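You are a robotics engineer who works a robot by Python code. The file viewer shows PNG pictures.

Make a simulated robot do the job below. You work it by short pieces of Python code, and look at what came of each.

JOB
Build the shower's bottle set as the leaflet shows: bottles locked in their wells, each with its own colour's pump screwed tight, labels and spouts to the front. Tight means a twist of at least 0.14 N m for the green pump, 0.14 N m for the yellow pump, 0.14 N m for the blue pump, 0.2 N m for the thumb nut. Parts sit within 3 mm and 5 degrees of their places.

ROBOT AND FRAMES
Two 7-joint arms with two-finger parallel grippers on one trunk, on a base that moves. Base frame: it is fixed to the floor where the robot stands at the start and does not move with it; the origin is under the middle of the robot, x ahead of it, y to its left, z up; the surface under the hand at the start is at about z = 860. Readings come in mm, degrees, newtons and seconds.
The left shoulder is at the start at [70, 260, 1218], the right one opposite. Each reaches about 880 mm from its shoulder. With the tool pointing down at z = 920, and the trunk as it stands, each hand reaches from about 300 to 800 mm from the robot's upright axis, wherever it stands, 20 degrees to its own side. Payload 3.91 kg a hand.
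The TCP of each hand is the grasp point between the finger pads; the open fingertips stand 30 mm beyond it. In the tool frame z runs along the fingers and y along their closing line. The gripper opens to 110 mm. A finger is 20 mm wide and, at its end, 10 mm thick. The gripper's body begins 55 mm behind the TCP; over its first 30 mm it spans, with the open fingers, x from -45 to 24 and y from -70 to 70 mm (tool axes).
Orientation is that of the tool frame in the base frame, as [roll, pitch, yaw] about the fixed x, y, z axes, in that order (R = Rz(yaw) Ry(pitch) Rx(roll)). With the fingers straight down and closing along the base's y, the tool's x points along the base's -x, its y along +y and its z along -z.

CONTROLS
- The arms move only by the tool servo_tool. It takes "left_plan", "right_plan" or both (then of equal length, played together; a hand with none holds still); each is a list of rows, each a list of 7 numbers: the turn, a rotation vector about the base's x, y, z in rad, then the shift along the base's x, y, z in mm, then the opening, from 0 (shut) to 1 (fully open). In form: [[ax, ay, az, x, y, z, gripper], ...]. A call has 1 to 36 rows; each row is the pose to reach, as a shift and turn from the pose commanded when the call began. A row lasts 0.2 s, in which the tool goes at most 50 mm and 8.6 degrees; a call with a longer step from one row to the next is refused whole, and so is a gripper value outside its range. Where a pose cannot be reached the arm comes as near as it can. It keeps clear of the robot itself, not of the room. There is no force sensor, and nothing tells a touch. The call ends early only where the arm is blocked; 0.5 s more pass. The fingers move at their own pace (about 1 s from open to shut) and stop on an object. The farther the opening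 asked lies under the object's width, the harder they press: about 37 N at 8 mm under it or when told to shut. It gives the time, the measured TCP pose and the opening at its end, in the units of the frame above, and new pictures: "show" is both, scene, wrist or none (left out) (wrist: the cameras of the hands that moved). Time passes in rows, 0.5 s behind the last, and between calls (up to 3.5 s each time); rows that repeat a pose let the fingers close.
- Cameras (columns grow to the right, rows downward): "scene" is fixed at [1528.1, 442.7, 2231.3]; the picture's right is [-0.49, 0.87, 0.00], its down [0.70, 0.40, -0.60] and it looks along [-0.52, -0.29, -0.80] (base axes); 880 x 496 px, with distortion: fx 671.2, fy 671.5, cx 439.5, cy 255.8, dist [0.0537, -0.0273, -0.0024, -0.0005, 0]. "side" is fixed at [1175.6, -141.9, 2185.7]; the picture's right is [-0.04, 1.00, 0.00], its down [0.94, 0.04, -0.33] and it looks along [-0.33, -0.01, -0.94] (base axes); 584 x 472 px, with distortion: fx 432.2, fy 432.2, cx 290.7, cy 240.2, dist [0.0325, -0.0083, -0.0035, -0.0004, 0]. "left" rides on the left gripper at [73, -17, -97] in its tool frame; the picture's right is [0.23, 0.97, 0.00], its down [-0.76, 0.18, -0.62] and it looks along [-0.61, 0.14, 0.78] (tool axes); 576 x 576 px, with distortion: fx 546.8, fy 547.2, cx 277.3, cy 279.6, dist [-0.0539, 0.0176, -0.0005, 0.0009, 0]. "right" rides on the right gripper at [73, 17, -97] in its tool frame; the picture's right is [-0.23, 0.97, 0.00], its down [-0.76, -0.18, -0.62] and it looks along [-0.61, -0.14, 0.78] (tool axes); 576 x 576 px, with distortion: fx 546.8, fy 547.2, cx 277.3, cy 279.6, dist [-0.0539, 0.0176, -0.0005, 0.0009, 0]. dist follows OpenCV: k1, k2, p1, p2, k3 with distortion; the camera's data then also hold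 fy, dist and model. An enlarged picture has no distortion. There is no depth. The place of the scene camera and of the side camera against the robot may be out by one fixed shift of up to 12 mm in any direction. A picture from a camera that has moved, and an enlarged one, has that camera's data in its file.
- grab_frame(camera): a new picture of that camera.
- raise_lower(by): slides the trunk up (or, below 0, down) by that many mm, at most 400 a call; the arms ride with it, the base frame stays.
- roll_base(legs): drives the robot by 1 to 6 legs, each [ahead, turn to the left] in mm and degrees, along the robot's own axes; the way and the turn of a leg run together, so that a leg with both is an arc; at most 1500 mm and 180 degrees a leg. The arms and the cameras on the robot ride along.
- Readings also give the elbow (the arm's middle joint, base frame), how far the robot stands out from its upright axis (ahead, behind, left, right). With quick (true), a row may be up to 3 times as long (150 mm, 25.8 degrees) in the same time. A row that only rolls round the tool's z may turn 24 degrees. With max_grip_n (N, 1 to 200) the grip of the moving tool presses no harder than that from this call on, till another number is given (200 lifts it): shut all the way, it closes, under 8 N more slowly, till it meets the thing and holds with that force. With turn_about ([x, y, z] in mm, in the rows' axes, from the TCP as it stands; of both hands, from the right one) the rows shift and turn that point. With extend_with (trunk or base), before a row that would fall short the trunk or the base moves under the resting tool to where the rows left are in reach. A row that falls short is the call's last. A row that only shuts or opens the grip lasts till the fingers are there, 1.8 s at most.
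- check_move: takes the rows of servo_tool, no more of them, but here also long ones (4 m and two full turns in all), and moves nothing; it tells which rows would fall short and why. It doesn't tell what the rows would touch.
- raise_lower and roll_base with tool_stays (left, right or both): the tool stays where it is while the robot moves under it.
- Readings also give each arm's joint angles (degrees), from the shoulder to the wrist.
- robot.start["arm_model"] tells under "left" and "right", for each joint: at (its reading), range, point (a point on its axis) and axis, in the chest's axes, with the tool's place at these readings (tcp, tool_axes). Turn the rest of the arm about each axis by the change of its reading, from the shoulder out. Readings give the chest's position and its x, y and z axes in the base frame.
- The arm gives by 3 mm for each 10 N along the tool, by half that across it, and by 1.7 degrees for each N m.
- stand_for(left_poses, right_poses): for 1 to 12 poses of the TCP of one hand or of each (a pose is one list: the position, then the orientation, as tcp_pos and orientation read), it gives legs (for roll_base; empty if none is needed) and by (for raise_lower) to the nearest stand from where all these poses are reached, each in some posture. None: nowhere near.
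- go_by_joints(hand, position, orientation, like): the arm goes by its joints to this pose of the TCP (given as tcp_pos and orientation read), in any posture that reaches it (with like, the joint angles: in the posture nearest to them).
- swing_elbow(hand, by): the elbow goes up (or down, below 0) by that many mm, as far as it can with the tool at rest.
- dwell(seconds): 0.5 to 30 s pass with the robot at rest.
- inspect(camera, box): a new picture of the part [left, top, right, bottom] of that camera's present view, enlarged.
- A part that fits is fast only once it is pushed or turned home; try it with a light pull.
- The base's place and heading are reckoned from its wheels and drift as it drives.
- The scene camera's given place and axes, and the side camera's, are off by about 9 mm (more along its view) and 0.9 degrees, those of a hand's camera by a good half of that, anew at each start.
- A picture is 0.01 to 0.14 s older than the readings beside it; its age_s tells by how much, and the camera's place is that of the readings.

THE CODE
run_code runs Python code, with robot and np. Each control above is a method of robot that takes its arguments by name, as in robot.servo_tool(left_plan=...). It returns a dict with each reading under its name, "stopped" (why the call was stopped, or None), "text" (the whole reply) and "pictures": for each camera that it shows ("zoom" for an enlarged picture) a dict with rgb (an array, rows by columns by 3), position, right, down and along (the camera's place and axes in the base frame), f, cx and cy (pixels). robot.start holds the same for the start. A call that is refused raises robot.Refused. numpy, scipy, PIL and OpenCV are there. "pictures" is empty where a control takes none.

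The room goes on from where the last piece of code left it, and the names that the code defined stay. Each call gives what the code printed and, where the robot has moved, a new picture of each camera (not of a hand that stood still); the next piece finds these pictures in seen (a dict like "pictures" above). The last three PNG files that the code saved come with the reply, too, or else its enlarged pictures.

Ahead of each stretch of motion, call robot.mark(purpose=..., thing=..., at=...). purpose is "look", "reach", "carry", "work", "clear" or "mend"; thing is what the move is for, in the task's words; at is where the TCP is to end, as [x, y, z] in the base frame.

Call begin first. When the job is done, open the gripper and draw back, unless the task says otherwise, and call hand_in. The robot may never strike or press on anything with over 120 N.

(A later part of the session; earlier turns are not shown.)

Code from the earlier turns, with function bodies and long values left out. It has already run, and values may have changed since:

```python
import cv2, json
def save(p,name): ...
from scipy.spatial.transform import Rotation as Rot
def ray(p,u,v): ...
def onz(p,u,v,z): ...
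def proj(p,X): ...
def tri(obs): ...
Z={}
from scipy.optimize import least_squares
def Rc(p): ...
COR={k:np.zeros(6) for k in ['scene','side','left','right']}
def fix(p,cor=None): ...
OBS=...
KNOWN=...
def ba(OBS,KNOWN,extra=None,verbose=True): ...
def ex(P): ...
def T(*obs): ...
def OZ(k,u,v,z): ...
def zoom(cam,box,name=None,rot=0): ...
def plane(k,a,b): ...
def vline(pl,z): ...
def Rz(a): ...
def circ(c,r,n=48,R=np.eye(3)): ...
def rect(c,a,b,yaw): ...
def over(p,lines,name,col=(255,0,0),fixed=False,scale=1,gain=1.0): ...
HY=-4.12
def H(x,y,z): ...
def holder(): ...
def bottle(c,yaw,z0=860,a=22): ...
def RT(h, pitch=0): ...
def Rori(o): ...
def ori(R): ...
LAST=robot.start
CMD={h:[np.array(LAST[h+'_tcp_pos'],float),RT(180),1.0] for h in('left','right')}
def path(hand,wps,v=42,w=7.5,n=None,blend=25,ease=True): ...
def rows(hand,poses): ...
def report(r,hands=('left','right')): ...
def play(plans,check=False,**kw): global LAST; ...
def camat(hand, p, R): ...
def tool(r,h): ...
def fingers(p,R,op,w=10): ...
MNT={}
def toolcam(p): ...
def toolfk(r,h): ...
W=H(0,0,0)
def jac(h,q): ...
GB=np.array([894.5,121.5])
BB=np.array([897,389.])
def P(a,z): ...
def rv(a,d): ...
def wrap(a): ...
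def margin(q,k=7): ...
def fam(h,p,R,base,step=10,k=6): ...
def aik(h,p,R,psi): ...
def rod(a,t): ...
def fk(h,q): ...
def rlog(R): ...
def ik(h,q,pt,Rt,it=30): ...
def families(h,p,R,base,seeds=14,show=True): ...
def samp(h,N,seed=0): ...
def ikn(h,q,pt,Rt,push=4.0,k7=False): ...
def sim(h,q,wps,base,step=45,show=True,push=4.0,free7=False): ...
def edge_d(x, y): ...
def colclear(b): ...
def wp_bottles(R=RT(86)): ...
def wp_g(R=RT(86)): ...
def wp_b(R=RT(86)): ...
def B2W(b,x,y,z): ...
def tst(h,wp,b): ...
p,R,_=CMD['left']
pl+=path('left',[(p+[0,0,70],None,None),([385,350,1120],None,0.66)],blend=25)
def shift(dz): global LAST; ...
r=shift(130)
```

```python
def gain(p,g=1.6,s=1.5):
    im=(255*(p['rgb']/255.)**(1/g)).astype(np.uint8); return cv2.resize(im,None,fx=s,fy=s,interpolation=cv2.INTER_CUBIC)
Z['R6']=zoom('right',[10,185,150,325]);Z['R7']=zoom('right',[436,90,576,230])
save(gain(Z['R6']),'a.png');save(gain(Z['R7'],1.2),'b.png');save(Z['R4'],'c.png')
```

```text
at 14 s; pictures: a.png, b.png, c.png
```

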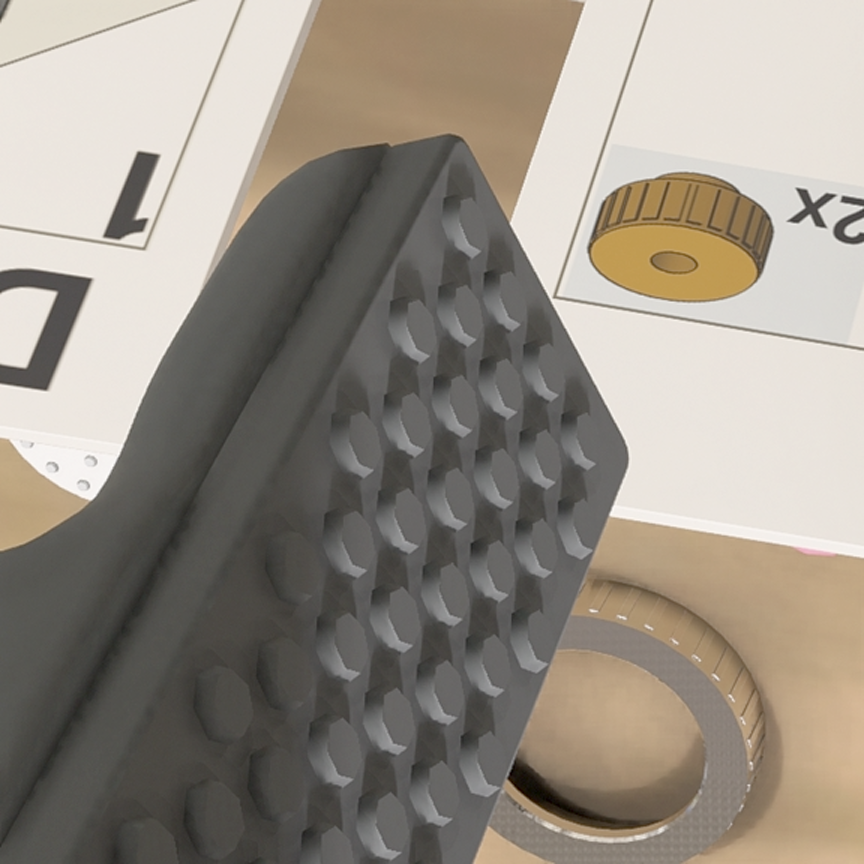

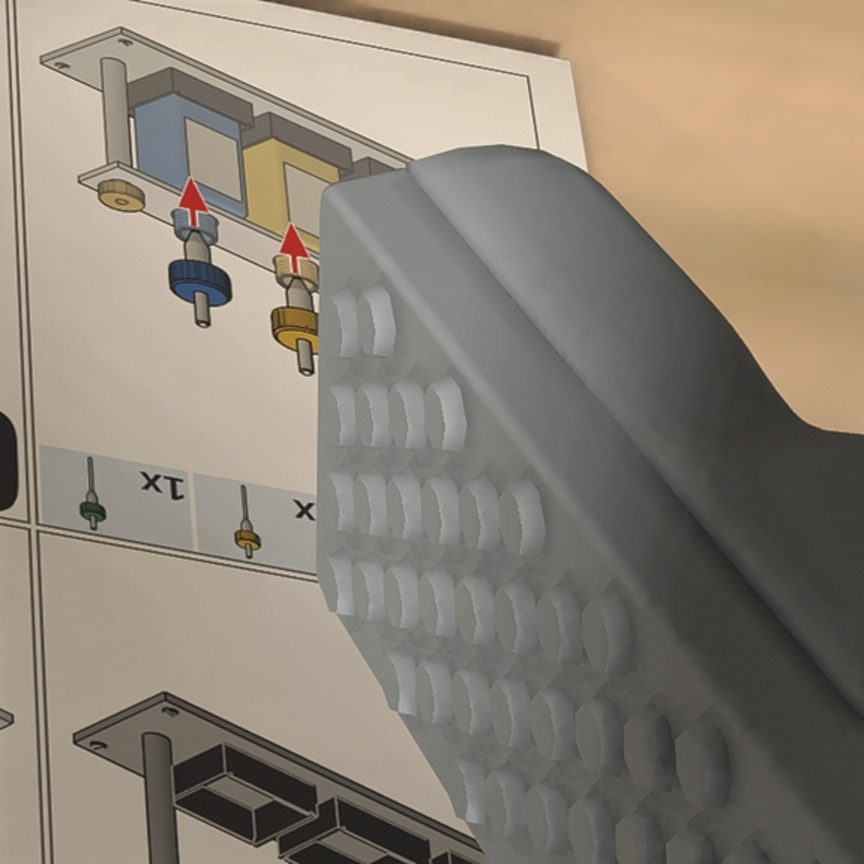

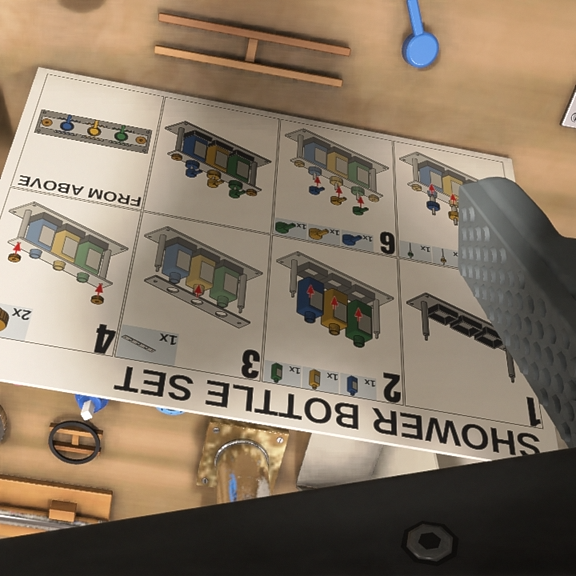

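```python
def u15(u,v,s=1.5): return ((u+.5)/s-.5,(v+.5)/s-.5)
FING=[('R6',109.9,-1,1,u15(459,133)),('R6',109.9,-1,-1,u15(631,459)),('R7',109.9,1,1,u15(321,183)),('R7',109.9,1,-1,u15(316,583)),
      ('L5',72.9,-1,1,u15(465,158)),('L6',72.9,1,1,u15(334,150)),('L6',72.9,1,-1,u15(170,497))]
OBS['ytip']+=[('L10',107,435)];OBS['gtip']+=[('L10',287,466)];OBS['btip']+=[('L10',460,496)]
OBS['scrFL']+=[('L11',386,195),('L9',528,113),('L8',551,243)];OBS['postL']+=[('L11',533,192)];OBS['postR']+=[('L9',109.5,12)];OBS['scrFR']+=[('L9',139,19)]
OBS['scrFL'].pop()
OBS['st1']=[('L1',83,175),('L10',58,102),('L9',169,256),('L7',*u15(111,356))]
OBS['st2']=[('L1',68,239),('L10',48,169),('L9',165,284)]
OBS['st3']=[('L1',497,295),('L10',527,199),('L9',384,296),('L7',*u15(741,355)),('L4',*u15(677,243))]
OBS['ydip']=[('L1',160,252),('L10',147,182),('L9',210,293),('L4',*u15(269,305))]
OBS['gdip']=[('L1',286,288),('L10',289,210),('L9',275,305)]
OBS['bdip']=[('L1',407,322),('L10',428,238),('L9',339,316),('L4',*u15(578,305))]
OBS['yneck2']=[('L11',96,85),('L9',394,84),('S12',*u15(720,265))]
OBS['shhole']+=[('R3',48,386)];OBS['bring']+=[('R3',230,288)];OBS['board']+=[('R3',284,356)]
OBS['tapscr1']=[('R3',430,270),('D11',131,116)];OBS['tapscr2']=[('R3',520,285),('S11',533,300)];OBS['tapscr3']=[('R3',414,342),('D11',120,246)];OBS['tapscr4']=[('S11',449,409),('D11',255,262)]
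OBS['spb']=[('R4',421,50),('R2',None,None)][:1]+[('S1',21,67)]
def shot(p): return (p['cam'],)+tuple(np.round(p['position'],1))
def ba(OBS,KNOWN,extra=None,verbose=True):
    names=list(OBS); cams=list(COR)
    X0=[tri([(fix(Z[k]),u,v) for k,u,v in OBS[n]])[0] for n in names]
    shots=sorted({shot(Z[k]) for n in names for k,_,_ in OBS[n] if Z[k]['cam'] in('left','right')});ns=len(shots)
    x0=np.concatenate([np.concatenate([COR[c] for c in cams]),[9.5,0.6,30],np.zeros(6*ns),np.ravel(X0)])
    RC={k:Rc(Z[k]) for k in Z};rays={}
    def nr(k,u,v):
        if (k,u,v) not in rays: d=RC[k].T@ray(Z[k],u,v)[1];rays[(k,u,v)]=d[:2]/d[2]
        return rays[(k,u,v)]
    SI={k:(shots.index(shot(Z[k])) if shot(Z[k]) in shots else None) for k in Z}
    def f(x):
        cor={c:x[6*i:6*i+6] for i,c in enumerate(cams)};fw,fy,fz=x[24:27];sh=x[27:27+6*ns].reshape(-1,6);X=x[27+6*ns:].reshape(-1,3);r=[]
        dR={c:Rot.from_rotvec(np.radians(cor[c][3:])).as_matrix() for c in cams}
        def e(k,u,v,Pt,s):
            p=Z[k];c=p['cam'];d=Pt-p['position']
            if SI[k] is not None: a=sh[SI[k]];d=d-a[:3]-np.cross(np.radians(a[3:]),d)
            q=dR[c].T@(RC[k].T@d-cor[c][:3]);sg=np.hypot(s,q[2]/p['f']*1.0)
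            return (q[:2]-nr(k,u,v)*q[2])/sg
        for n,Pt in zip(names,X):
            for k,u,v in OBS[n]: r+=list(e(k,u,v,Pt,0.2))
        for Pt,ob in KNOWN:
            for k,u,v in ob: r+=list(e(k,u,v,Pt,1.5))
        for k,op,sy,sx,(u,v) in FING:
            c=Z[k]['cam'];t,M=MNT[c];q=dR[c].T@(M.T@(np.array([sx*fw,sy*(op/2+fy),fz])-t)-cor[c][:3]);r+=list((q[:2]-nr(k,u,v)*q[2])/0.2)
        r+=[(fw-9.5)/1,(fy-0.6)/.4,(fz-30)/0.3]
        r+=list((sh[:,:3]/0.7).ravel())+list((sh[:,3:]/0.08).ravel())
        for c in cams:
            s=(12,0.6) if c in('scene','side') else (3,0.35)
            r+=list(cor[c][:3]/s[0])+list(cor[c][3:]/s[1])
        if extra: r+=list(extra(dict(zip(names,X))))
        return np.array(r)
    s=least_squares(f,x0,loss='soft_l1',f_scale=2)
    for i,c in enumerate(cams): COR[c]=s.x[6*i:6*i+6]
    PT=dict(zip(names,s.x[27+6*ns:].reshape(-1,3)))
    if verbose:
        print('cost',s.cost,{c:[round(float(a),2) for a in COR[c]] for c in cams},s.x[24:27]);print(s.x[27:27+6*ns].reshape(-1,6)[:,:3].T)
        for n in names: print(n,PT[n],tri([(fix(Z[k]),u,v) for k,u,v in OBS[n]])[1])
    return PT
PT=ba(OBS,KNOWN,ex)
```

```text
cost 23.85578601702818 {'scene': [-4.44, -6.29, 21.83, 0.47, -0.17, -0.24], 'side': [-3.44, 3.17, 1.92, -0.33, 0.17, -0.06], 'left': [-3.35, -0.88, -0.23, 0.08, -0.11, 0.06], 'right': [-1.97, 2.0, -5.49, -0.38, 0.08, 0.23]} [ 9.7  0.7 30. ]
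[[-0.   0.3 -0.4  0.1 -0.3  0.2 -0.1]
 [ 0.1 -0.6  0.6 -0.3  0.2 -0.1  0.2]
 [ 0.1 -0.2  0.3  0.  -0.   0.1 -0.1]]
ytip [ 596.3  322.5 1027.7] [0.8, 0.1, 0.2, 1.0]
gtip [ 600.5  377.4 1027.5] [1.0, 0.2, 0.2, 1.1]
btip [ 604.4  432.2 1027.6] [1.1, 0.3, 0.3, 0.9]
yneck [530.5 383.  985.9] [0.9, 0.5, 0.6]
scrFL [418.7 522.6 864.9] [1.1, 0.3, 0.3, 0.8, 0.2]
scrFR [399.8 261.6 864.9] [0.6, 0.5, 0.8]
scrNL [353.1 526.7 864.8] [0.4, 0.4]
postR [367.9 276.1 986.8] [0.4, 0.1, 0.3]
postL [384.7 512.1 986.7] [0.7, 0.3, 1.0]
nut1 [ 870.3 -434.4  873.5] [0.3, 0.2, 0.2]
shhole [ 890.7 -316.4  889. ] [0.1, 0.4, 0.5, 0.2]
bring [ 786.5 -167.5  872.2] [0.5, 0.3, 0.4, 0.6]
board [ 860.3 -123.8  865.1] [2.1, 0.6, 0.3, 2.3]
ring [ 773.6 -281.5  876.4] [0.5, 0.8, 0.3]
barhole [ 639.4 -174.3  862.2] [0.0, 0.0]
barh1 [ 642.8 -124.7  861.8] [0.0, 0.0]
board2 [ 931.8 -362.7  865.1] [0.1, 0.1]
board3 [ 948.  -129.6  865.1] [0.2, 0.2]
st1 [578.9 285.5 862.9] [0.4, 0.8, 0.4, 0.0]
st2 [607.7 283.3 865. ] [0.5, 0.9, 0.4]
st3 [591.9 471.  864.7] [1.0, 0.9, 0.2, 0.6, 0.7]
ydip [595.2 322.5 884.5] [0.6, 0.9, 0.1, 0.4]
gdip [599.3 377.  884.7] [0.7, 1.0, 0.4]
bdip [604.1 432.2 883.5] [1.3, 1.1, 0.3, 0.2]
yneck2 [376.6 394.2 991.4] [0.6, 0.3, 0.3]
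tapscr1 [751.8 -10.4 873. ] [0.1, 0.1]
tapscr2 [758.2  61.7 873.3] [0.1, 0.1]
tapscr3 [824.2 -15.7 873.2] [0.1, 0.1]
tapscr4 [828.9  55.9 872. ] [0.3, 0.3]
spb [361.4 114.9 875.7] [0.2, 0.2]
at 14 s; pictures: none, as the robot has not moved
```

```python
HC=np.array([376.3,394.1,0]);HY=-4.07;W=H(0,0,0);WG=H(0,68,0);WB=H(0,-68,0);PR=H(0,-118,0);PL=H(0,118,0)
b0=(0,0,0,1347.5)
qt,_,_=sim('left',[133,33,-125,119,-65,26,64],[([480,225,1265],RT(67))]*3,b0)
q0=np.array(LAST['left_joint angles'])
for t in np.linspace(0,1,9):
    p,R,pts,_=fk('left',q0+(qt-q0)*t);print((p+[0,0,1347]).round(),(R[:,2]*100).round(),(pts[3]+[0,0,1347]).round())
B1=(252,150,5,1347.5)
q,w,_=sim('left',qt,[([820,385,1180],RT(72)),(P(BB,1060),RT(72)),(P(BB,963),RT(72)),([885,389,1030],RT(72)),([810,385,1150],RT(40)),(B2W(B1,470,240,1262),RT(-10))],B1)
q,w,_=sim('right',LAST['right_joint angles'],[(B2W(B1,470,-110,1290),RT(250)),([820,110,1180],RT(290)),(P(GB,1060),RT(306)),(P(GB,963),RT(306)),([885,122,1040],RT(306)),([800,100,1160],RT(290)),(B2W(B1,460,-120,1262),RT(250))],B1)
```

```text
[ 480.  225. 1265.] 67 q [ 136.   27. -124.  113.  -65.   33.   57.] elbow [ 324.  411. 1585.] err 0.0 margin 19
[ 480.  225. 1265.] 67 q [ 136.   27. -125.  113.  -65.   33.   57.] elbow [ 324.  411. 1586.] err 0.0 margin 19
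[ 480.  225. 1265.] 67 q [ 136.   27. -125.  113.  -64.   33.   57.] elbow [ 323.  410. 1587.] err 0.0 margin 20
[ 385.  350. 1248.] [   0.   -0. -100.] [ 220.  524. 1575.]
[ 367.  423. 1256.] [ 10. -15. -98.] [ 126.  584. 1537.]
[ 357.  443. 1229.] [ 18. -37. -91.] [  77.  623. 1458.]
[ 372.  410. 1194.] [ 19. -58. -79.] [  89.  638. 1371.]
[ 401.  340. 1179.] [  9. -72. -69.] [ 153.  629. 1315.]
[ 424.  261. 1184.] [ -6. -74. -67.] [ 242.  597. 1314.]
[ 436.  202. 1198.] [-18. -61. -77.] [ 318.  546. 1373.]
[ 452.  188. 1217.] [-16. -35. -92.] [ 350.  482. 1474.]
[ 480.  225. 1265.] [   0.    0. -100.] [ 323.  410. 1587.]
[ 820.  385. 1180.] 72 q [ 120.   15. -129.   87.  -61.   30.   47.] elbow [ 623.  517. 1518.] err 0.0 margin 18
[ 897.  389. 1060.] 72 q [ 101.    6. -132.   57.  -60.   31.   32.] elbow [ 672.  463. 1401.] err 0.1 margin 15
[897. 389. 963.] 72 q [  89.    3. -131.   46.  -58.   26.   28.] elbow [ 676.  447. 1321.] err 0.1 margin 13
[ 885.  389. 1030.] 72 q [  97.    8. -125.   58.  -63.   23.   30.] elbow [ 672.  478. 1375.] err 0.1 margin 16
[ 810.  385. 1150.] 40 q [ 115.   17. -124.   89.  -65.   24.   15.] elbow [ 631.  534. 1489.] err 0.1 margin 19
[ 699.3  430.  1262. ] -10 q [ 137.   30. -125.  115.  -65.   32.  -25.] elbow [ 529.  602. 1584.] err 0.0 margin 19
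[ 729.8   81.4 1290. ] -110 q [ 139.   12. -122.  108.  -56.   40.  119.] elbow [ 606. -133. 1621.] err 0.1 margin 19
[ 820.  110. 1180.] -70 q [ 123.    3. -131.   89.  -51.   34.   70.] elbow [ 671.  -72. 1538.] err 0.1 margin 16
[ 894.5  121.5 1060. ] -54 q [ 103.   -4. -135.   61.  -54.   33.   39.] elbow [ 710.  -24. 1413.] err 0.1 margin 12
[894.5 121.5 963. ] -54 q [  90.   -6. -132.   49.  -56.   26.   32.] elbow [ 712.  -11. 1327.] err 0.1 margin 14
[ 885.  122. 1040.] -54 q [  99.   -2. -126.   60.  -62.   25.   34.] elbow [ 716.  -35. 1387.] err 0.1 margin 18
[ 800.  100. 1160.] -70 q [ 114.   10. -116.   93.  -68.   23.   67.] elbow [ 696. -109. 1491.] err 0.1 margin 16
[ 720.7   70.5 1262. ] -110 q [ 130.   17. -111.  112.  -67.   32.  119.] elbow [ 641. -159. 1577.] err 0.0 margin 16
at 14 s; pictures: none, as the robot has not moved
```

```python
def arc(b,L,t):
    x,y,h=b[:3];c=L*np.sinc(t/360.);a=np.radians(h+t/2);return (x+c*np.cos(a),y+c*np.sin(a),h+t)
legs=[[120,57],[183,-52]];b=(0,0,0)
for l in legs:
    print([round(colclear(arc(b,l[0]*s,l[1]*s))) for s in np.linspace(0,1,6)]);b=arc(b,*l)
print(b)
robot.mark(purpose='reach',thing='blue bottle',at=[897,389,963])
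r=robot.go_by_joints(hand='left',position=[480,225,1265],orientation=ori(RT(67)),like=[float(x) for x in qt]);LAST=r
CMD['left']=[np.array([480,225,1265.]),RT(67),0.66];report(r);print(r['text'][:300])
```

```text
[293, 246, 200, 157, 118, 84]
[84, 82, 76, 67, 55, 41]
(np.float64(252.69595061422518), np.float64(145.9772271469685), 5)
Traceback (most recent call last):
  File "code43", line 9, in <module>
    r=robot.go_by_joints(hand='left',position=[480,225,1265],orientation=ori(RT(67)),like=[float(x) for x in qt]);LAST=r
Refused: it found no way there; nothing moved
at 14 s; pictures: scene, side
```

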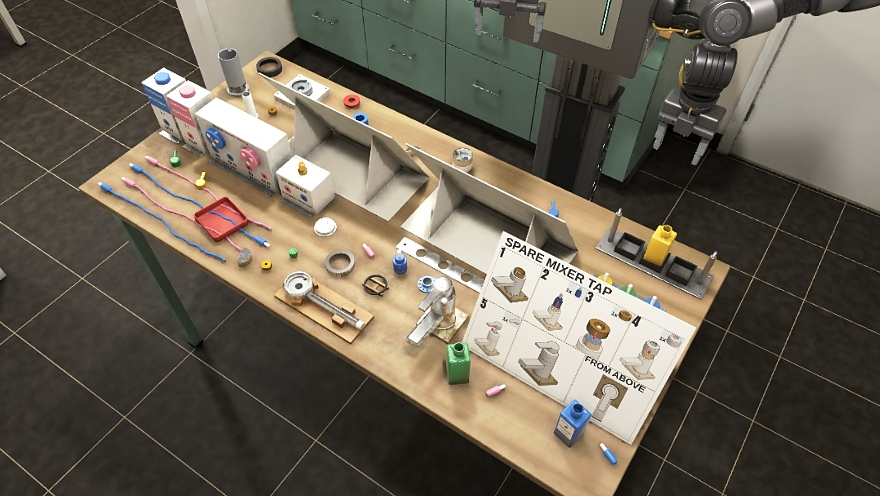

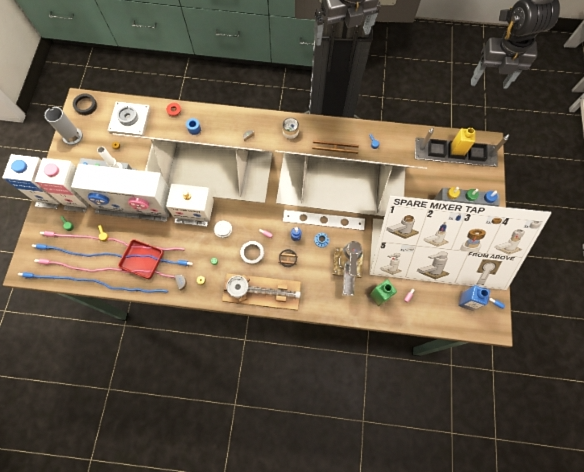

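```python
def jpath(h,q0,q1,zc):
    Pp=np.array([fk(h,q0+(q1-q0)*t)[0] for t in np.linspace(0,1,21)])+[0,0,zc];a,b=Pp[0],Pp[-1];d=b-a
    t=np.clip((Pp-a)@d/(d@d),0,1);return round(min(a[2],b[2])-Pp[:,2].min()),round(np.linalg.norm(Pp-a-t[:,None]*d,axis=1).max()),Pp[:,2].min().round()
for p in([480,225,1300],[480,225,1340],[520,240,1300],[560,240,1260],[560,240,1200],[480,225,1200],[540,280,1290],[500,160,1300]):
    qt,w,_=sim('left',[133,33,-125,119,-65,26,64],[(p,RT(67))]*3,b0,show=False);print(p,qt.round(),round(w),jpath('left',q0,qt,1347.5))
```

```text
[480, 225, 1300] [ 141.   26. -126.  110.  -66.   38.   55.] 17 (57, 98, np.float64(1192.0))
[480, 225, 1340] [ 145.   24. -127.  106.  -67.   44.   51.] 16 (45, 97, np.float64(1204.0))
[520, 240, 1300] [ 138.   24. -129.  100.  -67.   40.   46.] 16 (73, 106, np.float64(1175.0))
[560, 240, 1260] [ 131.   22. -130.   92.  -67.   36.   42.] 17 (105, 116, np.float64(1144.0))
[560, 240, 1200] [ 124.   24. -128.   95.  -64.   29.   45.] 18 (82, 122, np.float64(1118.0))
[480, 225, 1200] [ 128.   28. -125.  116.  -62.   24.   60.] 22 (51, 104, np.float64(1149.0))
[540, 280, 1290] [ 136.   27. -132.   95.  -69.   39.   38.] 15 (91, 117, np.float64(1158.0))
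[500, 160, 1300] [ 138.   17. -123.  103.  -63.   40.   59.] 19 (57, 93, np.float64(1192.0))
at 14 s; pictures: none, as the robot has not moved
```

```python
for p in([440,225,1290],[430,225,1275],[420,240,1280]):
    qt,w,_=sim('left',[133,33,-125,119,-65,26,64],[(p,RT(67))]*3,b0,show=False);j=jpath('left',q0,qt,1347.5);print(p,qt.round(),round(w),j)
    if j[0]<42: break
r=robot.go_by_joints(hand='left',position=p,orientation=ori(RT(67)),like=[float(x) for x in qt]);LAST=r
CMD['left']=[np.array(p,float),RT(67),0.66];report(r);print(r['text'][:300])
```

```text
[440, 225, 1290] [ 142.   30. -123.  120.  -65.   36.   63.] 19 (48, 93, np.float64(1201.0))
[430, 225, 1275] [ 140.   31. -122.  123.  -64.   33.   65.] 19 (52, 92, np.float64(1197.0))
[420, 240, 1280] [ 142.   33. -122.  125.  -65.   34.   65.] 19 (49, 94, np.float64(1200.0))
Traceback (most recent call last):
  File "code45", line 5, in <module>
    r=robot.go_by_joints(hand='left',position=p,orientation=ori(RT(67)),like=[float(x) for x in qt]);LAST=r
Refused: it found no way there; nothing moved
at 14 s; pictures: scene, side
```

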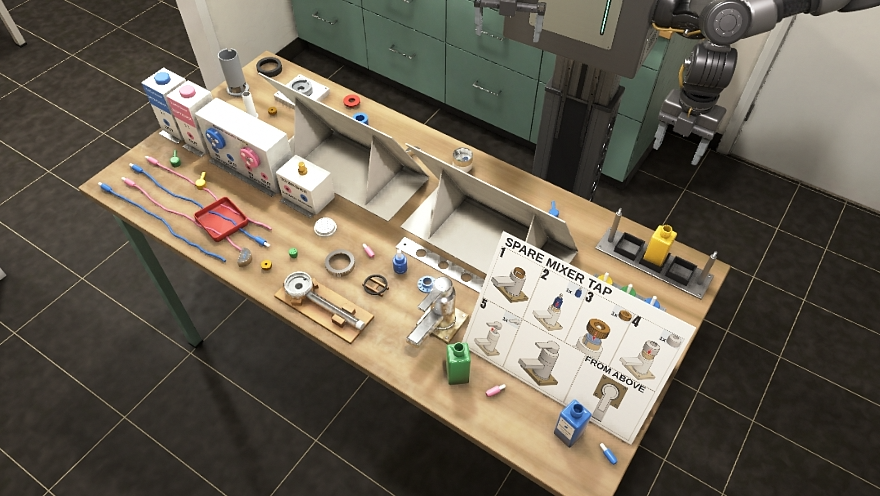

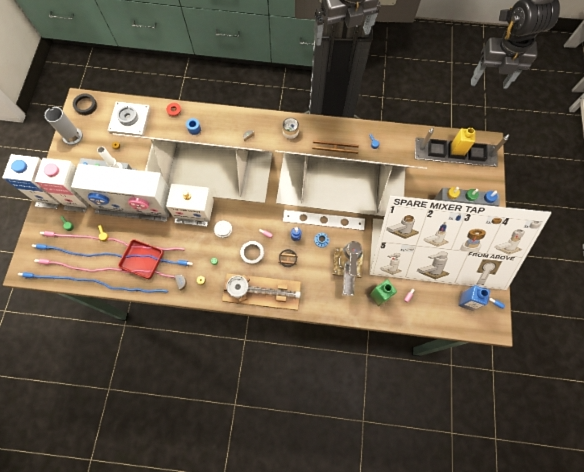

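```python
res=[]
for x in(400,450,500):
  for y in(150,230):
    for z in(1200,1260,1320,1380):
        q1,w,_=sim('left',[133,33,-125,119,-65,26,64],[([x,y,z],RT(67))]*2,b0,show=False)
        for d in(-16,0,16):
            n=np.linalg.svd(jac('left',q1)[2])[2][-1];n*=np.sign(n[2]);q2,e,_=ik('left',q1+n*d,np.array([x,y,z-1347.5]),RT(67))
            if e<1 and margin(q2)>6: res.append((jpath('left',q0,q2,1347.5)[:2],(x,y,z),q2.round().tolist(),round(margin(q2))))
for x in sorted(res)[:25]: print(x)
```

```text
((1, 76), (400, 150, 1380), [157.0, 18.0, -124.0, 116.0, -53.0, 52.0, 73.0], 13)
((3, 82), (400, 150, 1380), [151.0, 21.0, -114.0, 116.0, -64.0, 51.0, 71.0], 19)
((6, 87), (400, 150, 1380), [145.0, 23.0, -105.0, 115.0, -75.0, 49.0, 69.0], 9)
((11, 87), (400, 230, 1380), [161.0, 27.0, -131.0, 119.0, -58.0, 52.0, 61.0], 9)
((11, 91), (400, 230, 1380), [155.0, 30.0, -121.0, 119.0, -69.0, 50.0, 59.0], 15)
((16, 80), (450, 150, 1380), [154.0, 14.0, -129.0, 106.0, -54.0, 53.0, 65.0], 16)
((17, 74), (400, 150, 1320), [150.0, 19.0, -123.0, 123.0, -51.0, 42.0, 79.0], 20)
((17, 78), (400, 150, 1200), [135.0, 17.0, -126.0, 130.0, -48.0, 21.0, 84.0], 14)
((19, 87), (450, 150, 1380), [149.0, 17.0, -121.0, 105.0, -65.0, 51.0, 61.0], 19)
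((20, 79), (400, 150, 1320), [144.0, 22.0, -114.0, 123.0, -61.0, 41.0, 77.0], 21)
((21, 93), (450, 150, 1380), [144.0, 19.0, -112.0, 104.0, -76.0, 48.0, 58.0], 8)
((23, 84), (400, 150, 1200), [129.0, 21.0, -116.0, 130.0, -59.0, 21.0, 84.0], 14)
((23, 84), (400, 150, 1320), [137.0, 24.0, -104.0, 122.0, -71.0, 40.0, 76.0], 13)
((26, 84), (400, 230, 1320), [154.0, 29.0, -130.0, 126.0, -56.0, 41.0, 67.0], 16)
((26, 106), (450, 230, 1380), [157.0, 22.0, -136.0, 109.0, -58.0, 52.0, 54.0], 11)
((27, 95), (450, 230, 1380), [152.0, 25.0, -127.0, 108.0, -69.0, 50.0, 51.0], 15)
((28, 83), (450, 150, 1200), [133.0, 16.0, -129.0, 120.0, -49.0, 24.0, 75.0], 18)
((28, 89), (400, 230, 1320), [148.0, 32.0, -120.0, 126.0, -66.0, 41.0, 67.0], 18)
((28, 95), (400, 230, 1320), [141.0, 35.0, -109.0, 126.0, -75.0, 40.0, 66.0], 9)
((29, 90), (400, 150, 1200), [122.0, 23.0, -106.0, 130.0, -69.0, 21.0, 83.0], 14)
((29, 90), (400, 230, 1200), [138.0, 29.0, -132.0, 134.0, -52.0, 20.0, 73.0], 10)
((30, 79), (450, 150, 1320), [147.0, 16.0, -128.0, 113.0, -52.0, 44.0, 70.0], 19)
((33, 96), (400, 230, 1200), [132.0, 33.0, -122.0, 134.0, -61.0, 20.0, 73.0], 10)
((34, 85), (450, 150, 1320), [142.0, 19.0, -119.0, 112.0, -63.0, 42.0, 68.0], 21)
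((34, 91), (450, 150, 1200), [127.0, 20.0, -119.0, 119.0, -60.0, 23.0, 74.0], 24)
at 14 s; pictures: none, as the robot has not moved
```

```python
p=[400,205,1330];qt,e,_=ik('left',[151,26,-124,125,-57,41,72],np.array(p)-[0,0,1347.5],RT(67));print(qt.round(),e,jpath('left',q0,qt,1347.5))
r=robot.go_by_joints(hand='left',position=p,orientation=ori(RT(67)),like=[float(x) for x in qt]);LAST=r
CMD['left']=[np.array(p,float),RT(67),0.66];report(r);print(r['text'][:300])
```

```text
[ 152.   27. -125.  124.  -58.   43.   70.] 0.00021702540621553127 (21, 82, np.float64(1228.0))
Traceback (most recent call last):
  File "code47", line 3, in <module>
    r=robot.go_by_joints(hand='left',position=p,orientation=ori(RT(67)),like=[float(x) for x in qt]);LAST=r
Refused: it found no way there; nothing moved
at 14 s; pictures: scene, side
```

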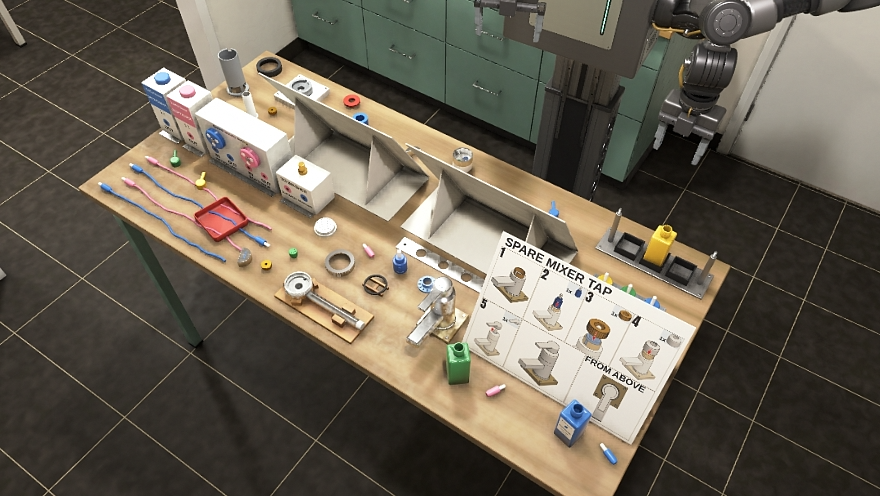

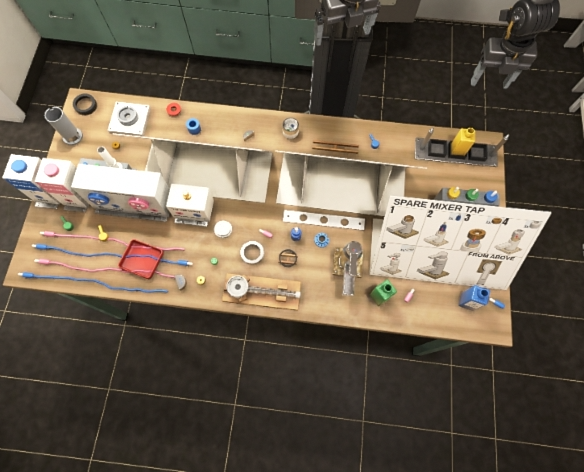

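```python
def chk(h,wps):
    r=robot.check_move(**{h+'_plan':rows(h,wps)});return r['text']
for p,hd in[([400,205,1330],67),([480,225,1265],67),([560,240,1180],67),([660,185,1060],67),([660,185,963],67),([500,400,1200],67),([420,600,1050],67)]:
    print(p,chk('left',[(np.array(p,float),RT(hd),0.66)]))
print(robot.stand_for(left_poses=[[897,389,963]+ori(RT(72))])['text'])
```

```text
[400, 205, 1330] left hand would fall short: row 1 (row 1: joint 2, 5 at its end (1 is at the shoulder); short by 4.0 mm and 2.0 degrees; another posture of the arm reaches the last pose; with extend_with the robot looks for a place from which the rows are in reach)
[480, 225, 1265] left hand would fall short: row 1 (row 1: joint 2, 5 at its end (1 is at the shoulder); short by 10.0 mm and 6.0 degrees; another posture of the arm reaches the last pose; with extend_with the robot looks for a place from which the rows are in reach)
[560, 240, 1180] left hand would fall short: row 1 (row 1: joint 1, 2, 5 at its end (1 is at the shoulder); short by 35.0 mm and 16.0 degrees; another posture of the arm reaches the last pose; with extend_with the robot looks for a place from which the rows are in reach)
[660, 185, 1060] left hand would fall short: row 1 (row 1: joint 1, 2 at its end (1 is at the shoulder); short by 178.0 mm and 51.0 degrees; another posture of the arm reaches the last pose; with extend_with the robot looks for a place from which the rows are in reach)
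[660, 185, 963] left hand would fall short: row 1 (row 1: joint 1, 2 at its end (1 is at the shoulder); short by 222.0 mm and 56.0 degrees; another posture of the arm reaches the last pose; with extend_with the robot looks for a place from which the rows are in reach)
[500, 400, 1200] every row is in reach
[420, 600, 1050] every row is in reach
legs: [[0.0, 18.4], [237.2, 0.0], [0.0, -33.4]]
by: -100.0
at 14 s; pictures: scene, side
```

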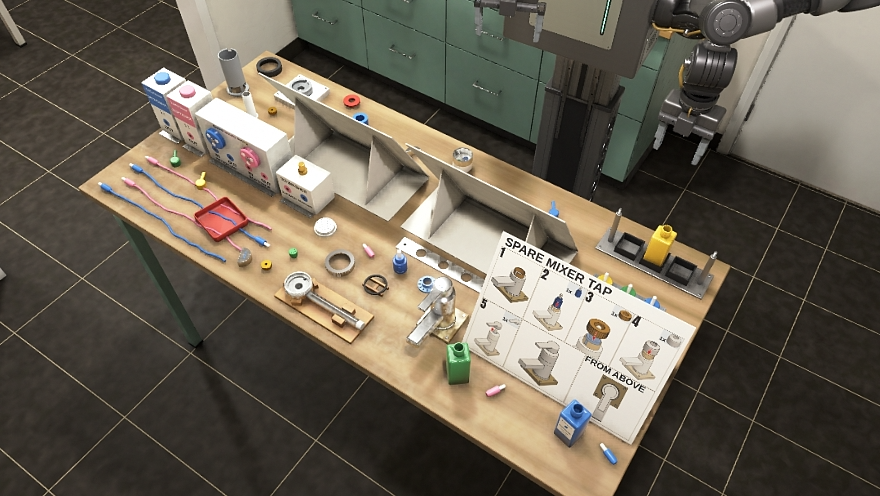

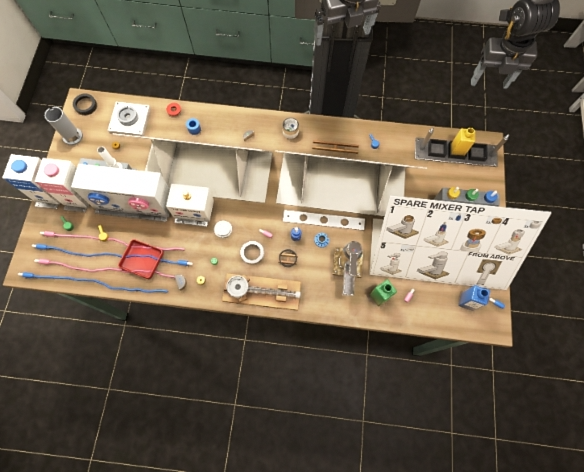

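```python
def jinfo(h,q0,q1,zc):
    F=[fk(h,q0+(q1-q0)*t) for t in np.linspace(0,1,21)];tilt=max(np.degrees(np.arccos(-f[1][2,2].clip(-1,1))) for f in F)
    return jpath(h,q0,q1,zc)+(round(tilt),round(max(f[0][0] for f in F)))
c=[]
for p in([400,260,1380],[420,260,1420],[400,300,1340],[380,260,1300],[450,300,1400],[400,230,1220],[380,330,1250]):
  for hd in(67,130):
    q1,w,_=sim('left',[133,33,-125,119,-65,26,hd],[(p,RT(hd))]*2,b0,show=False)
    if w>3: c.append((p,hd,q1));print(p,hd,q1.round(),round(w),jinfo('left',q0,q1,1347.5))
done=False
for p,hd,q1 in c:
    j=jinfo('left',q0,q1,1347.5)
    if j[0]>45: continue
    try:
        r=robot.go_by_joints(hand='left',position=p,orientation=ori(RT(hd)),like=[float(x) for x in q1]);LAST=r
        CMD['left']=[np.array(p,float),RT(hd),0.66];report(r);print(r['text'][:200]);done=True;break
    except robot.Refused as e: print('refused',p,hd,e)
```

```text
[400, 260, 1380] 67 [ 157.   33. -125.  119.  -71.   50.   54.] 13 (15, 96, np.float64(1234.0), 48, 402)
[400, 260, 1380] 130 [ 157.   33. -125.  119.  -71.   50.  117.] 13 (15, 96, np.float64(1234.0), 48, 402)
[420, 260, 1420] 67 [ 160.   27. -130.  109.  -73.   56.   44.] 10 (16, 98, np.float64(1233.0), 51, 424)
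[420, 260, 1420] 130 [ 160.   27. -130.  109.  -73.   56.  107.] 10 (16, 98, np.float64(1233.0), 51, 424)
[400, 300, 1340] 67 [ 154.   39. -128.  123.  -72.   43.   52.] 12 (31, 103, np.float64(1218.0), 44, 401)
[400, 300, 1340] 130 [ 154.   39. -128.  123.  -72.   43.  115.] 12 (31, 103, np.float64(1218.0), 44, 401)
[380, 260, 1300] 67 [ 148.   38. -121.  132.  -66.   38.   67.] 12 (33, 94, np.float64(1216.0), 44, 385)
[380, 260, 1300] 130 [ 148.   38. -121.  132.  -66.   38.  130.] 12 (33, 94, np.float64(1216.0), 44, 385)
[450, 300, 1400] 67 [ 157.   29. -135.  105.  -75.   52.   36.] 9 (36, 107, np.float64(1213.0), 50, 453)
[450, 300, 1400] 130 [ 157.   29. -135.  105.  -75.   52.   99.] 9 (36, 107, np.float64(1213.0), 50, 453)
[400, 230, 1220] 67 [ 134.   33. -121.  133.  -62.   24.   73.] 11 (42, 94, np.float64(1178.0), 44, 400)
[400, 230, 1220] 130 [ 134.   33. -121.  133.  -62.   24.  136.] 11 (42, 94, np.float64(1178.0), 44, 400)
[380, 330, 1250] 67 [ 146.   48. -129.  134.  -70.   29.   56.] 10 (65, 112, np.float64(1184.0), 38, 385)
[380, 330, 1250] 130 [ 146.   48. -129.  134.  -70.   29.  119.] 10 (65, 112, np.float64(1184.0), 38, 385)
refused [400, 260, 1380] 67 it found no way there; nothing moved
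refused [400, 260, 1380] 130 it found no way there; nothing moved
refused [420, 260, 1420] 67 it found no way there; nothing moved
refused [420, 260, 1420] 130 it found no way there; nothing moved
refused [400, 300, 1340] 67 it found no way there; nothing moved
refused [400, 300, 1340] 130 it found no way there; nothing moved
refused [380, 260, 1300] 67 it found no way there; nothing moved
refused [380, 260, 1300] 130 it found no way there; nothing moved
refused [450, 300, 1400] 67 it found no way there; nothing moved
refused [450, 300, 1400] 130 it found no way there; nothing moved
refused [400, 230, 1220] 67 it found no way there; nothing moved
refused [400, 230, 1220] 130 it found no way there; nothing moved
at 14 s; pictures: scene, side
```

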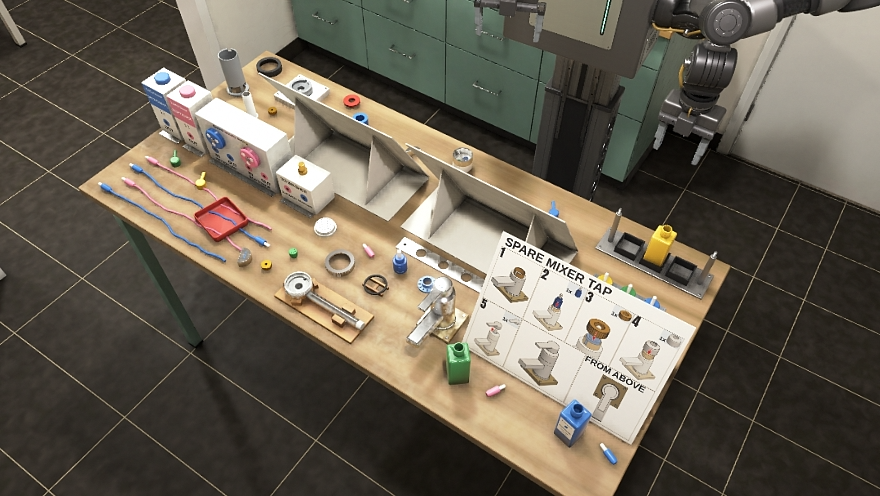

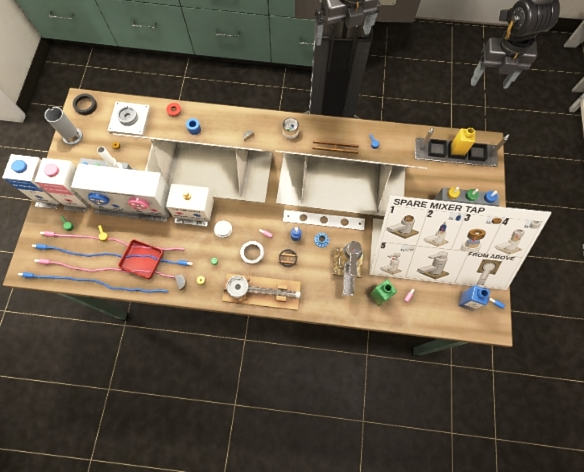

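```python
pT=[420,215,1320];qt,w,_=sim('left',[150,27,-124,122,-60,41,68],[(pT,RT(67))]*2,b0)
def gbj(h,q,zc=1347.5):
    global LAST
    p,R,_,_=fk(h,q);A=np.array(LAST['chest axes']).T;p=np.array(LAST['chest position'])+A@p;R=A@R
    r=robot.go_by_joints(hand=h,position=[float(x) for x in p],orientation=ori(R),like=[float(x) for x in q]);LAST=r
    CMD[h]=[p,R,CMD[h][2]];report(r,[h]);return r
qm=(q0+qt)/2;print(qm.round(),jinfo('left',q0,qm,1347.5),jinfo('left',qm,qt,1347.5))
try:
    gbj('left',qm)
    gbj('left',qt)
except robot.Refused as e: print('refused',e)
```

```text
[ 420.  215. 1320.] 67 q [ 148.   28. -124.  121.  -61.   41.   66.] elbow [ 267.  414. 1633.] err 0.0 margin 22
[ 420.  215. 1320.] 67 q [ 148.   28. -124.  121.  -62.   41.   66.] elbow [ 268.  416. 1631.] err 0.0 margin 22
[ 60.  80. -41. 127. -64.  35. 113.] (3, 88, np.float64(1218.0), 49, 388) (0, 67, np.float64(1221.0), 50, 420)
left t 17.8 tcp [ 387.9  320.6 1220.6] err [-0.3  0.7  0.1] rot err [-0.1, 0.05, 0.03] hd 154.1 open 72.7 
   q [57.7, 79.9, -38.4, 126.8, -64.9, 35.0, 112.9] elbow [156.0, 627.5, 1320.8] chest [-1.0, 1.8, 1345.8]
left t 21.3 tcp [ 420.1  217.  1317.8] err [ 1.1  0.2 -0.5] rot err [0.03, -0.21, 0.1] hd 67.1 open 72.7 
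   q [145.8, 29.6, -120.4, 122.1, -64.8, 39.9, 65.7] elbow [275.3, 424.2, 1622.2] chest [0.5, 0.5, 1348.6]
at 21 s; pictures: scene, left, side
```

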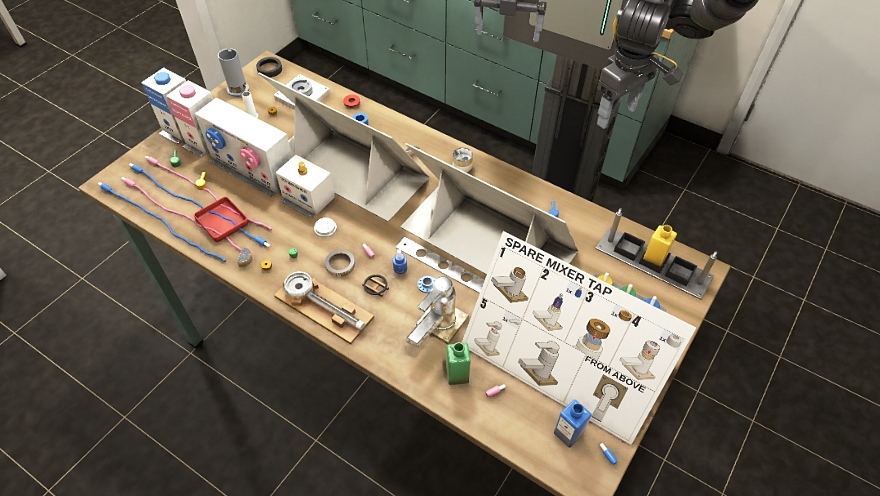

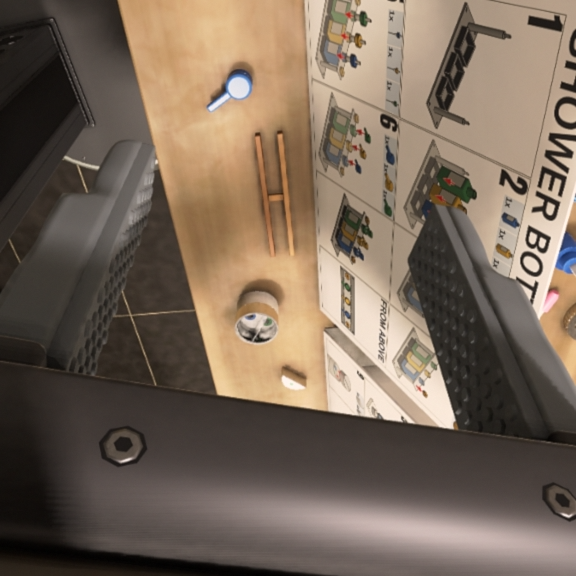

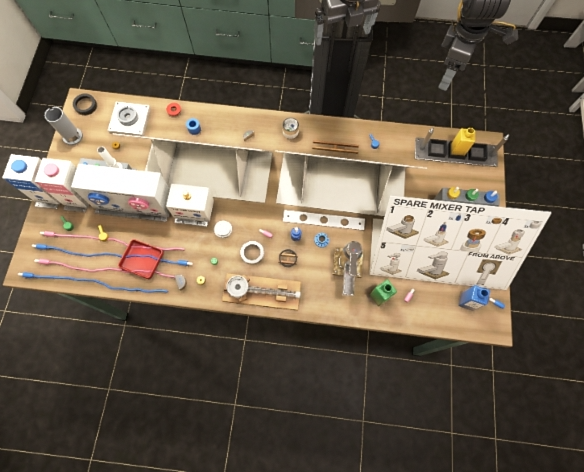

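```python
Z['L13']=zoom('left',[0,0,330,330]);save(gain(Z['L13'],1.8),'a.png')
print('column front left edge',vline([plane('S7',(456,262),(418,447)),(lambda o,a,b:(np.cross(a,b)/np.linalg.norm(np.cross(a,b)),np.cross(a,b)@o/np.linalg.norm(np.cross(a,b))))(fix(seen['left']|{'cam':'left'})['position'],ray(fix(seen['left']|{'cam':'left'}),52,18)[1],ray(fix(seen['left']|{'cam':'left'}),93,122)[1])],800))
# drift bookkeeping: world = EP applied to reckoned
EP={'t':np.zeros(3),'a':0.0}
def toW(p,e=None): e=e or EP; return Rz(e['a'])@np.array(p,float)+e['t']
def toR(p,e=None): e=e or EP; return Rz(-e['a'])@(np.array(p,float)-e['t'])
_fix0=fix
def fix(p,cor=None):
    q=_fix0(p,cor)
    if 'ep' in p and p['cam'] in('left','right'):
        e=p['ep'];q['position']=toW(q['position'],e)
        for k in('right','down','along'): q[k]=Rz(e['a'])@q[k]
    return q
def zoom(cam,box,name=None,rot=0):
    r=robot.inspect(camera=cam,box=[int(b) for b in box]); p=r['pictures']['zoom']; p['cam']=cam;p['ep']=EP
    if name: save(np.rot90(p['rgb'],rot).copy(),name)
    return p
def chest(r):
    A=np.array(r['chest axes']);return np.array(r['chest position'],float),np.degrees(np.arctan2(A[0][1],A[0][0]))
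def base_now():
    c,h=chest(LAST);c=toW(c);return (c[0],c[1],h+EP['a'],c[2])
def rows(hand,poses):
    p0,R0,_=CMD[hand];A=Rz(-EP['a'])
    return [[float(x) for x in list(A@Rot.from_matrix(R@R0.T).as_rotvec())+list(A@(p-p0))+[min(1,max(0,g))]] for p,R,g in poses]
def meas(r,h): return toW(r[h+'_tcp_pos']),Rz(EP['a'])@Rori(r[h+'_orientation'])
def report(r,hands=('left','right')):
    if r['stopped']: print('STOPPED',r['stopped'],'\n',r['text'])
    for h in hands:
        p,R=meas(r,h);e=np.degrees(Rot.from_matrix(R@CMD[h][1].T).as_rotvec())
        print(h,'t',r['time_s'],'tcp',p,'err',p-CMD[h][0],'fk err',toW(toolfk(r,h)[0])-CMD[h][0],'rot err',[round(float(x),2) for x in e],'hd',round(np.degrees(np.arctan2(R[1,0],R[0,0])),1),'open',r[h+'_opening'],'\n   q',r[h+'_joint angles'],'elbow',r[h+'_elbow'],'chest',r['chest position'])
def roll(legs):
    global LAST,EP
    c0,h0=chest(LAST);r=robot.roll_base(legs=legs);LAST=r;c1,h1=chest(r);A=Rz(h1-h0);c0[2]=c1[2]=0
    for h in CMD: CMD[h][0]=toW(c1+A@(toR(CMD[h][0])-c0));CMD[h][1]=A@CMD[h][1]
    EP={'t':EP['t'].copy(),'a':EP['a']}
    report(r);print('base',np.array(base_now()),r['robot x, y, heading']);return r
r=roll([[120,57],[180,-52]])
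print(r['text'][:200])
```

```text
column front left edge [172.6 143.1]
left t 27.1 tcp [ 655.3  405.6 1318.1] err [ 1.4 -0.9 -0.2] fk err [-0.1  0.8 -1.4] rot err [0.05, 0.11, 0.16] hd 72.8 open 72.7 
   q [145.6, 29.6, -120.3, 122.0, -65.0, 40.1, 65.6] elbow [491.1, 598.4, 1624.2] chest [258.7, 150.1, 1348.0]
right t 27.1 tcp [ 648.   132.2 1393.2] err [ 1.2 -0.5  1.2] fk err [-1.1 -0.2  0.4] rot err [0.05, 0.13, 0.04] hd -156.3 open 109.9 
   q [146.0, 7.0, -106.2, 102.3, -70.4, 60.3, 167.5] elbow [573.6, -97.6, 1656.0] chest [258.7, 150.1, 1348.0]
base [ 258.7  150.1    5.6 1348. ] [262.1, 145.6, 5.6]
time_s: 27.1
left_tcp_pos: [655.3, 405.6, 1318.1]
left_orientation: [-179.9, 0.0, 72.8]
left_opening: 72.7
left_joint angles: [145.6, 29.6, -120.3, 122.0, -65.0, 40.1, 65.6]
left_elbow: [491.1, 598.4,
at 27 s; pictures: scene, right, left, side, a.png
```

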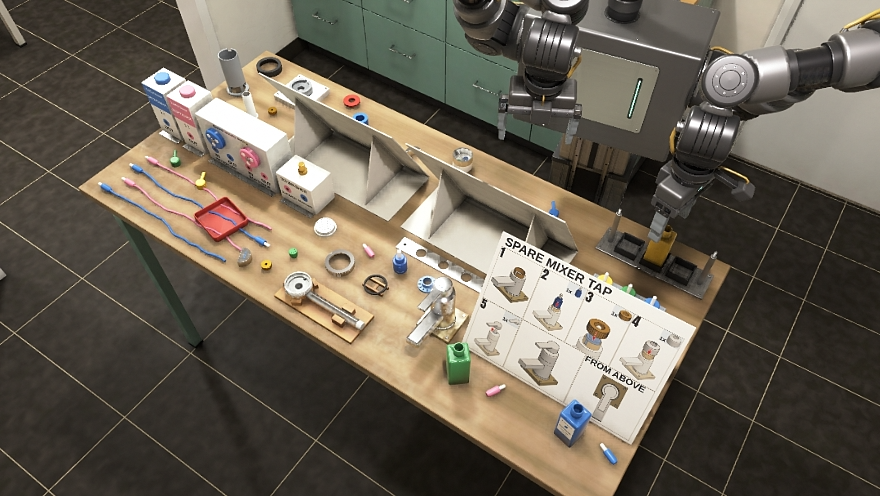

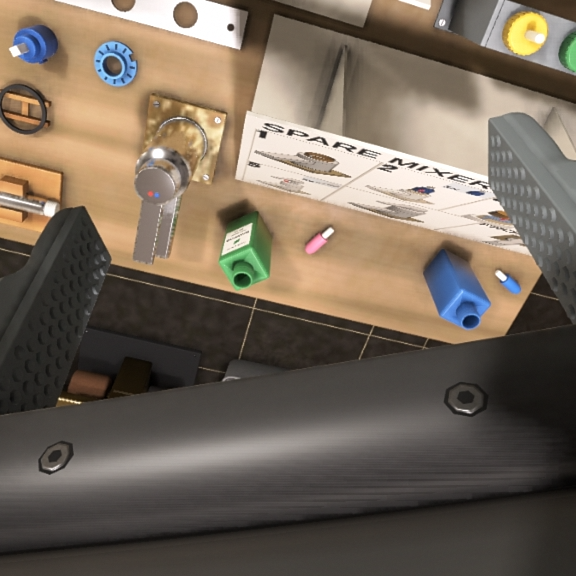

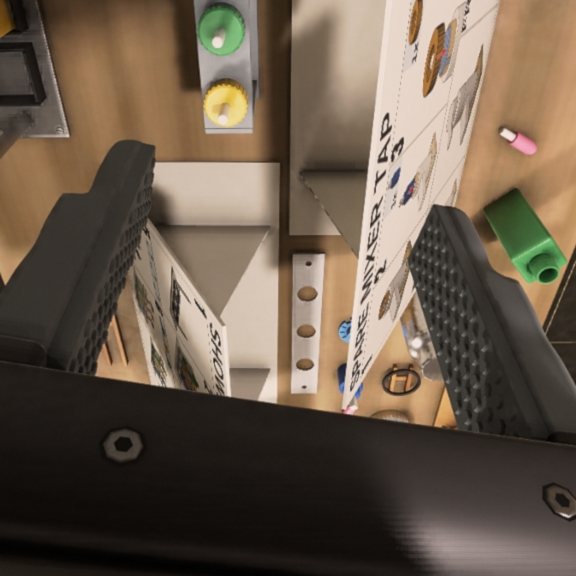

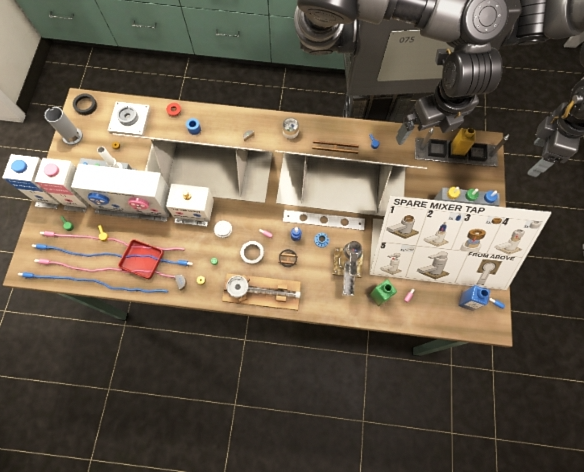

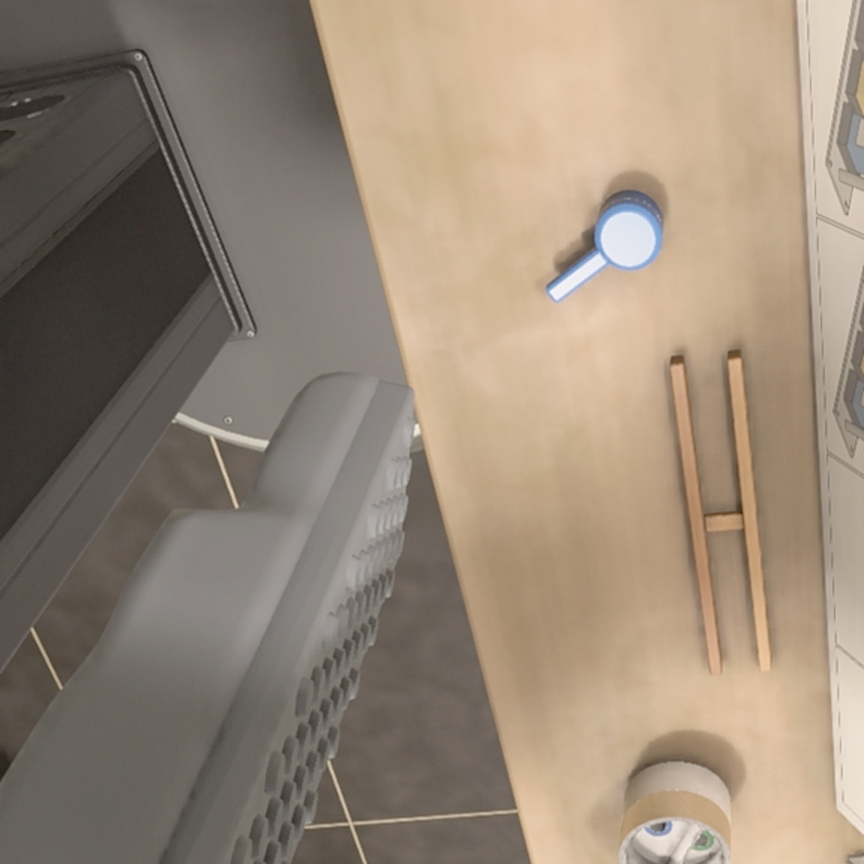

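```python
def marks(p,pts,name,s=1.5,g=1.2):
    q=fix(p);im=gain(p,g,s)
    for n,X in pts.items():
        u,v=(proj(q,X)+.5)*s-.5
        if 0<=u<im.shape[1] and 0<=v<im.shape[0] and (X-q['position'])@q['along']>0:
            cv2.drawMarker(im,(int(round(u)),int(round(v))),(255,0,0),cv2.MARKER_CROSS,9,1);cv2.putText(im,n,(int(u)+8,int(v)-8),0,.45,(255,0,0));print(n,round(u),round(v),end='; ')
    print();save(im,name)
Z['R8']=zoom('right',[90,0,350,300]);marks(Z['R8'],PT,'a.png')
Z['L14']=zoom('left',[20,0,330,300]);marks(Z['L14'],PT,'b.png')
Z['L15']=zoom('left',[220,220,410,410]);marks(Z['L15'],PT,'c.png')
Z['R9']=zoom('right',[400,0,576,176])
```

```text
tapscr1 245 282; tapscr2 422 333; tapscr3 221 453; tapscr4 388 495; 
ytip 541 370; gtip 525 157; yneck 280 111; scrFR 100 388; st1 550 292; st2 626 294; ydip 576 205; gdip 565 31; spb 117 717; 
bring 793 750; barhole 351 762; barh1 354 661; tapscr1 707 405; tapscr2 740 209;
at 27 s; pictures: a.png, b.png, c.png
```

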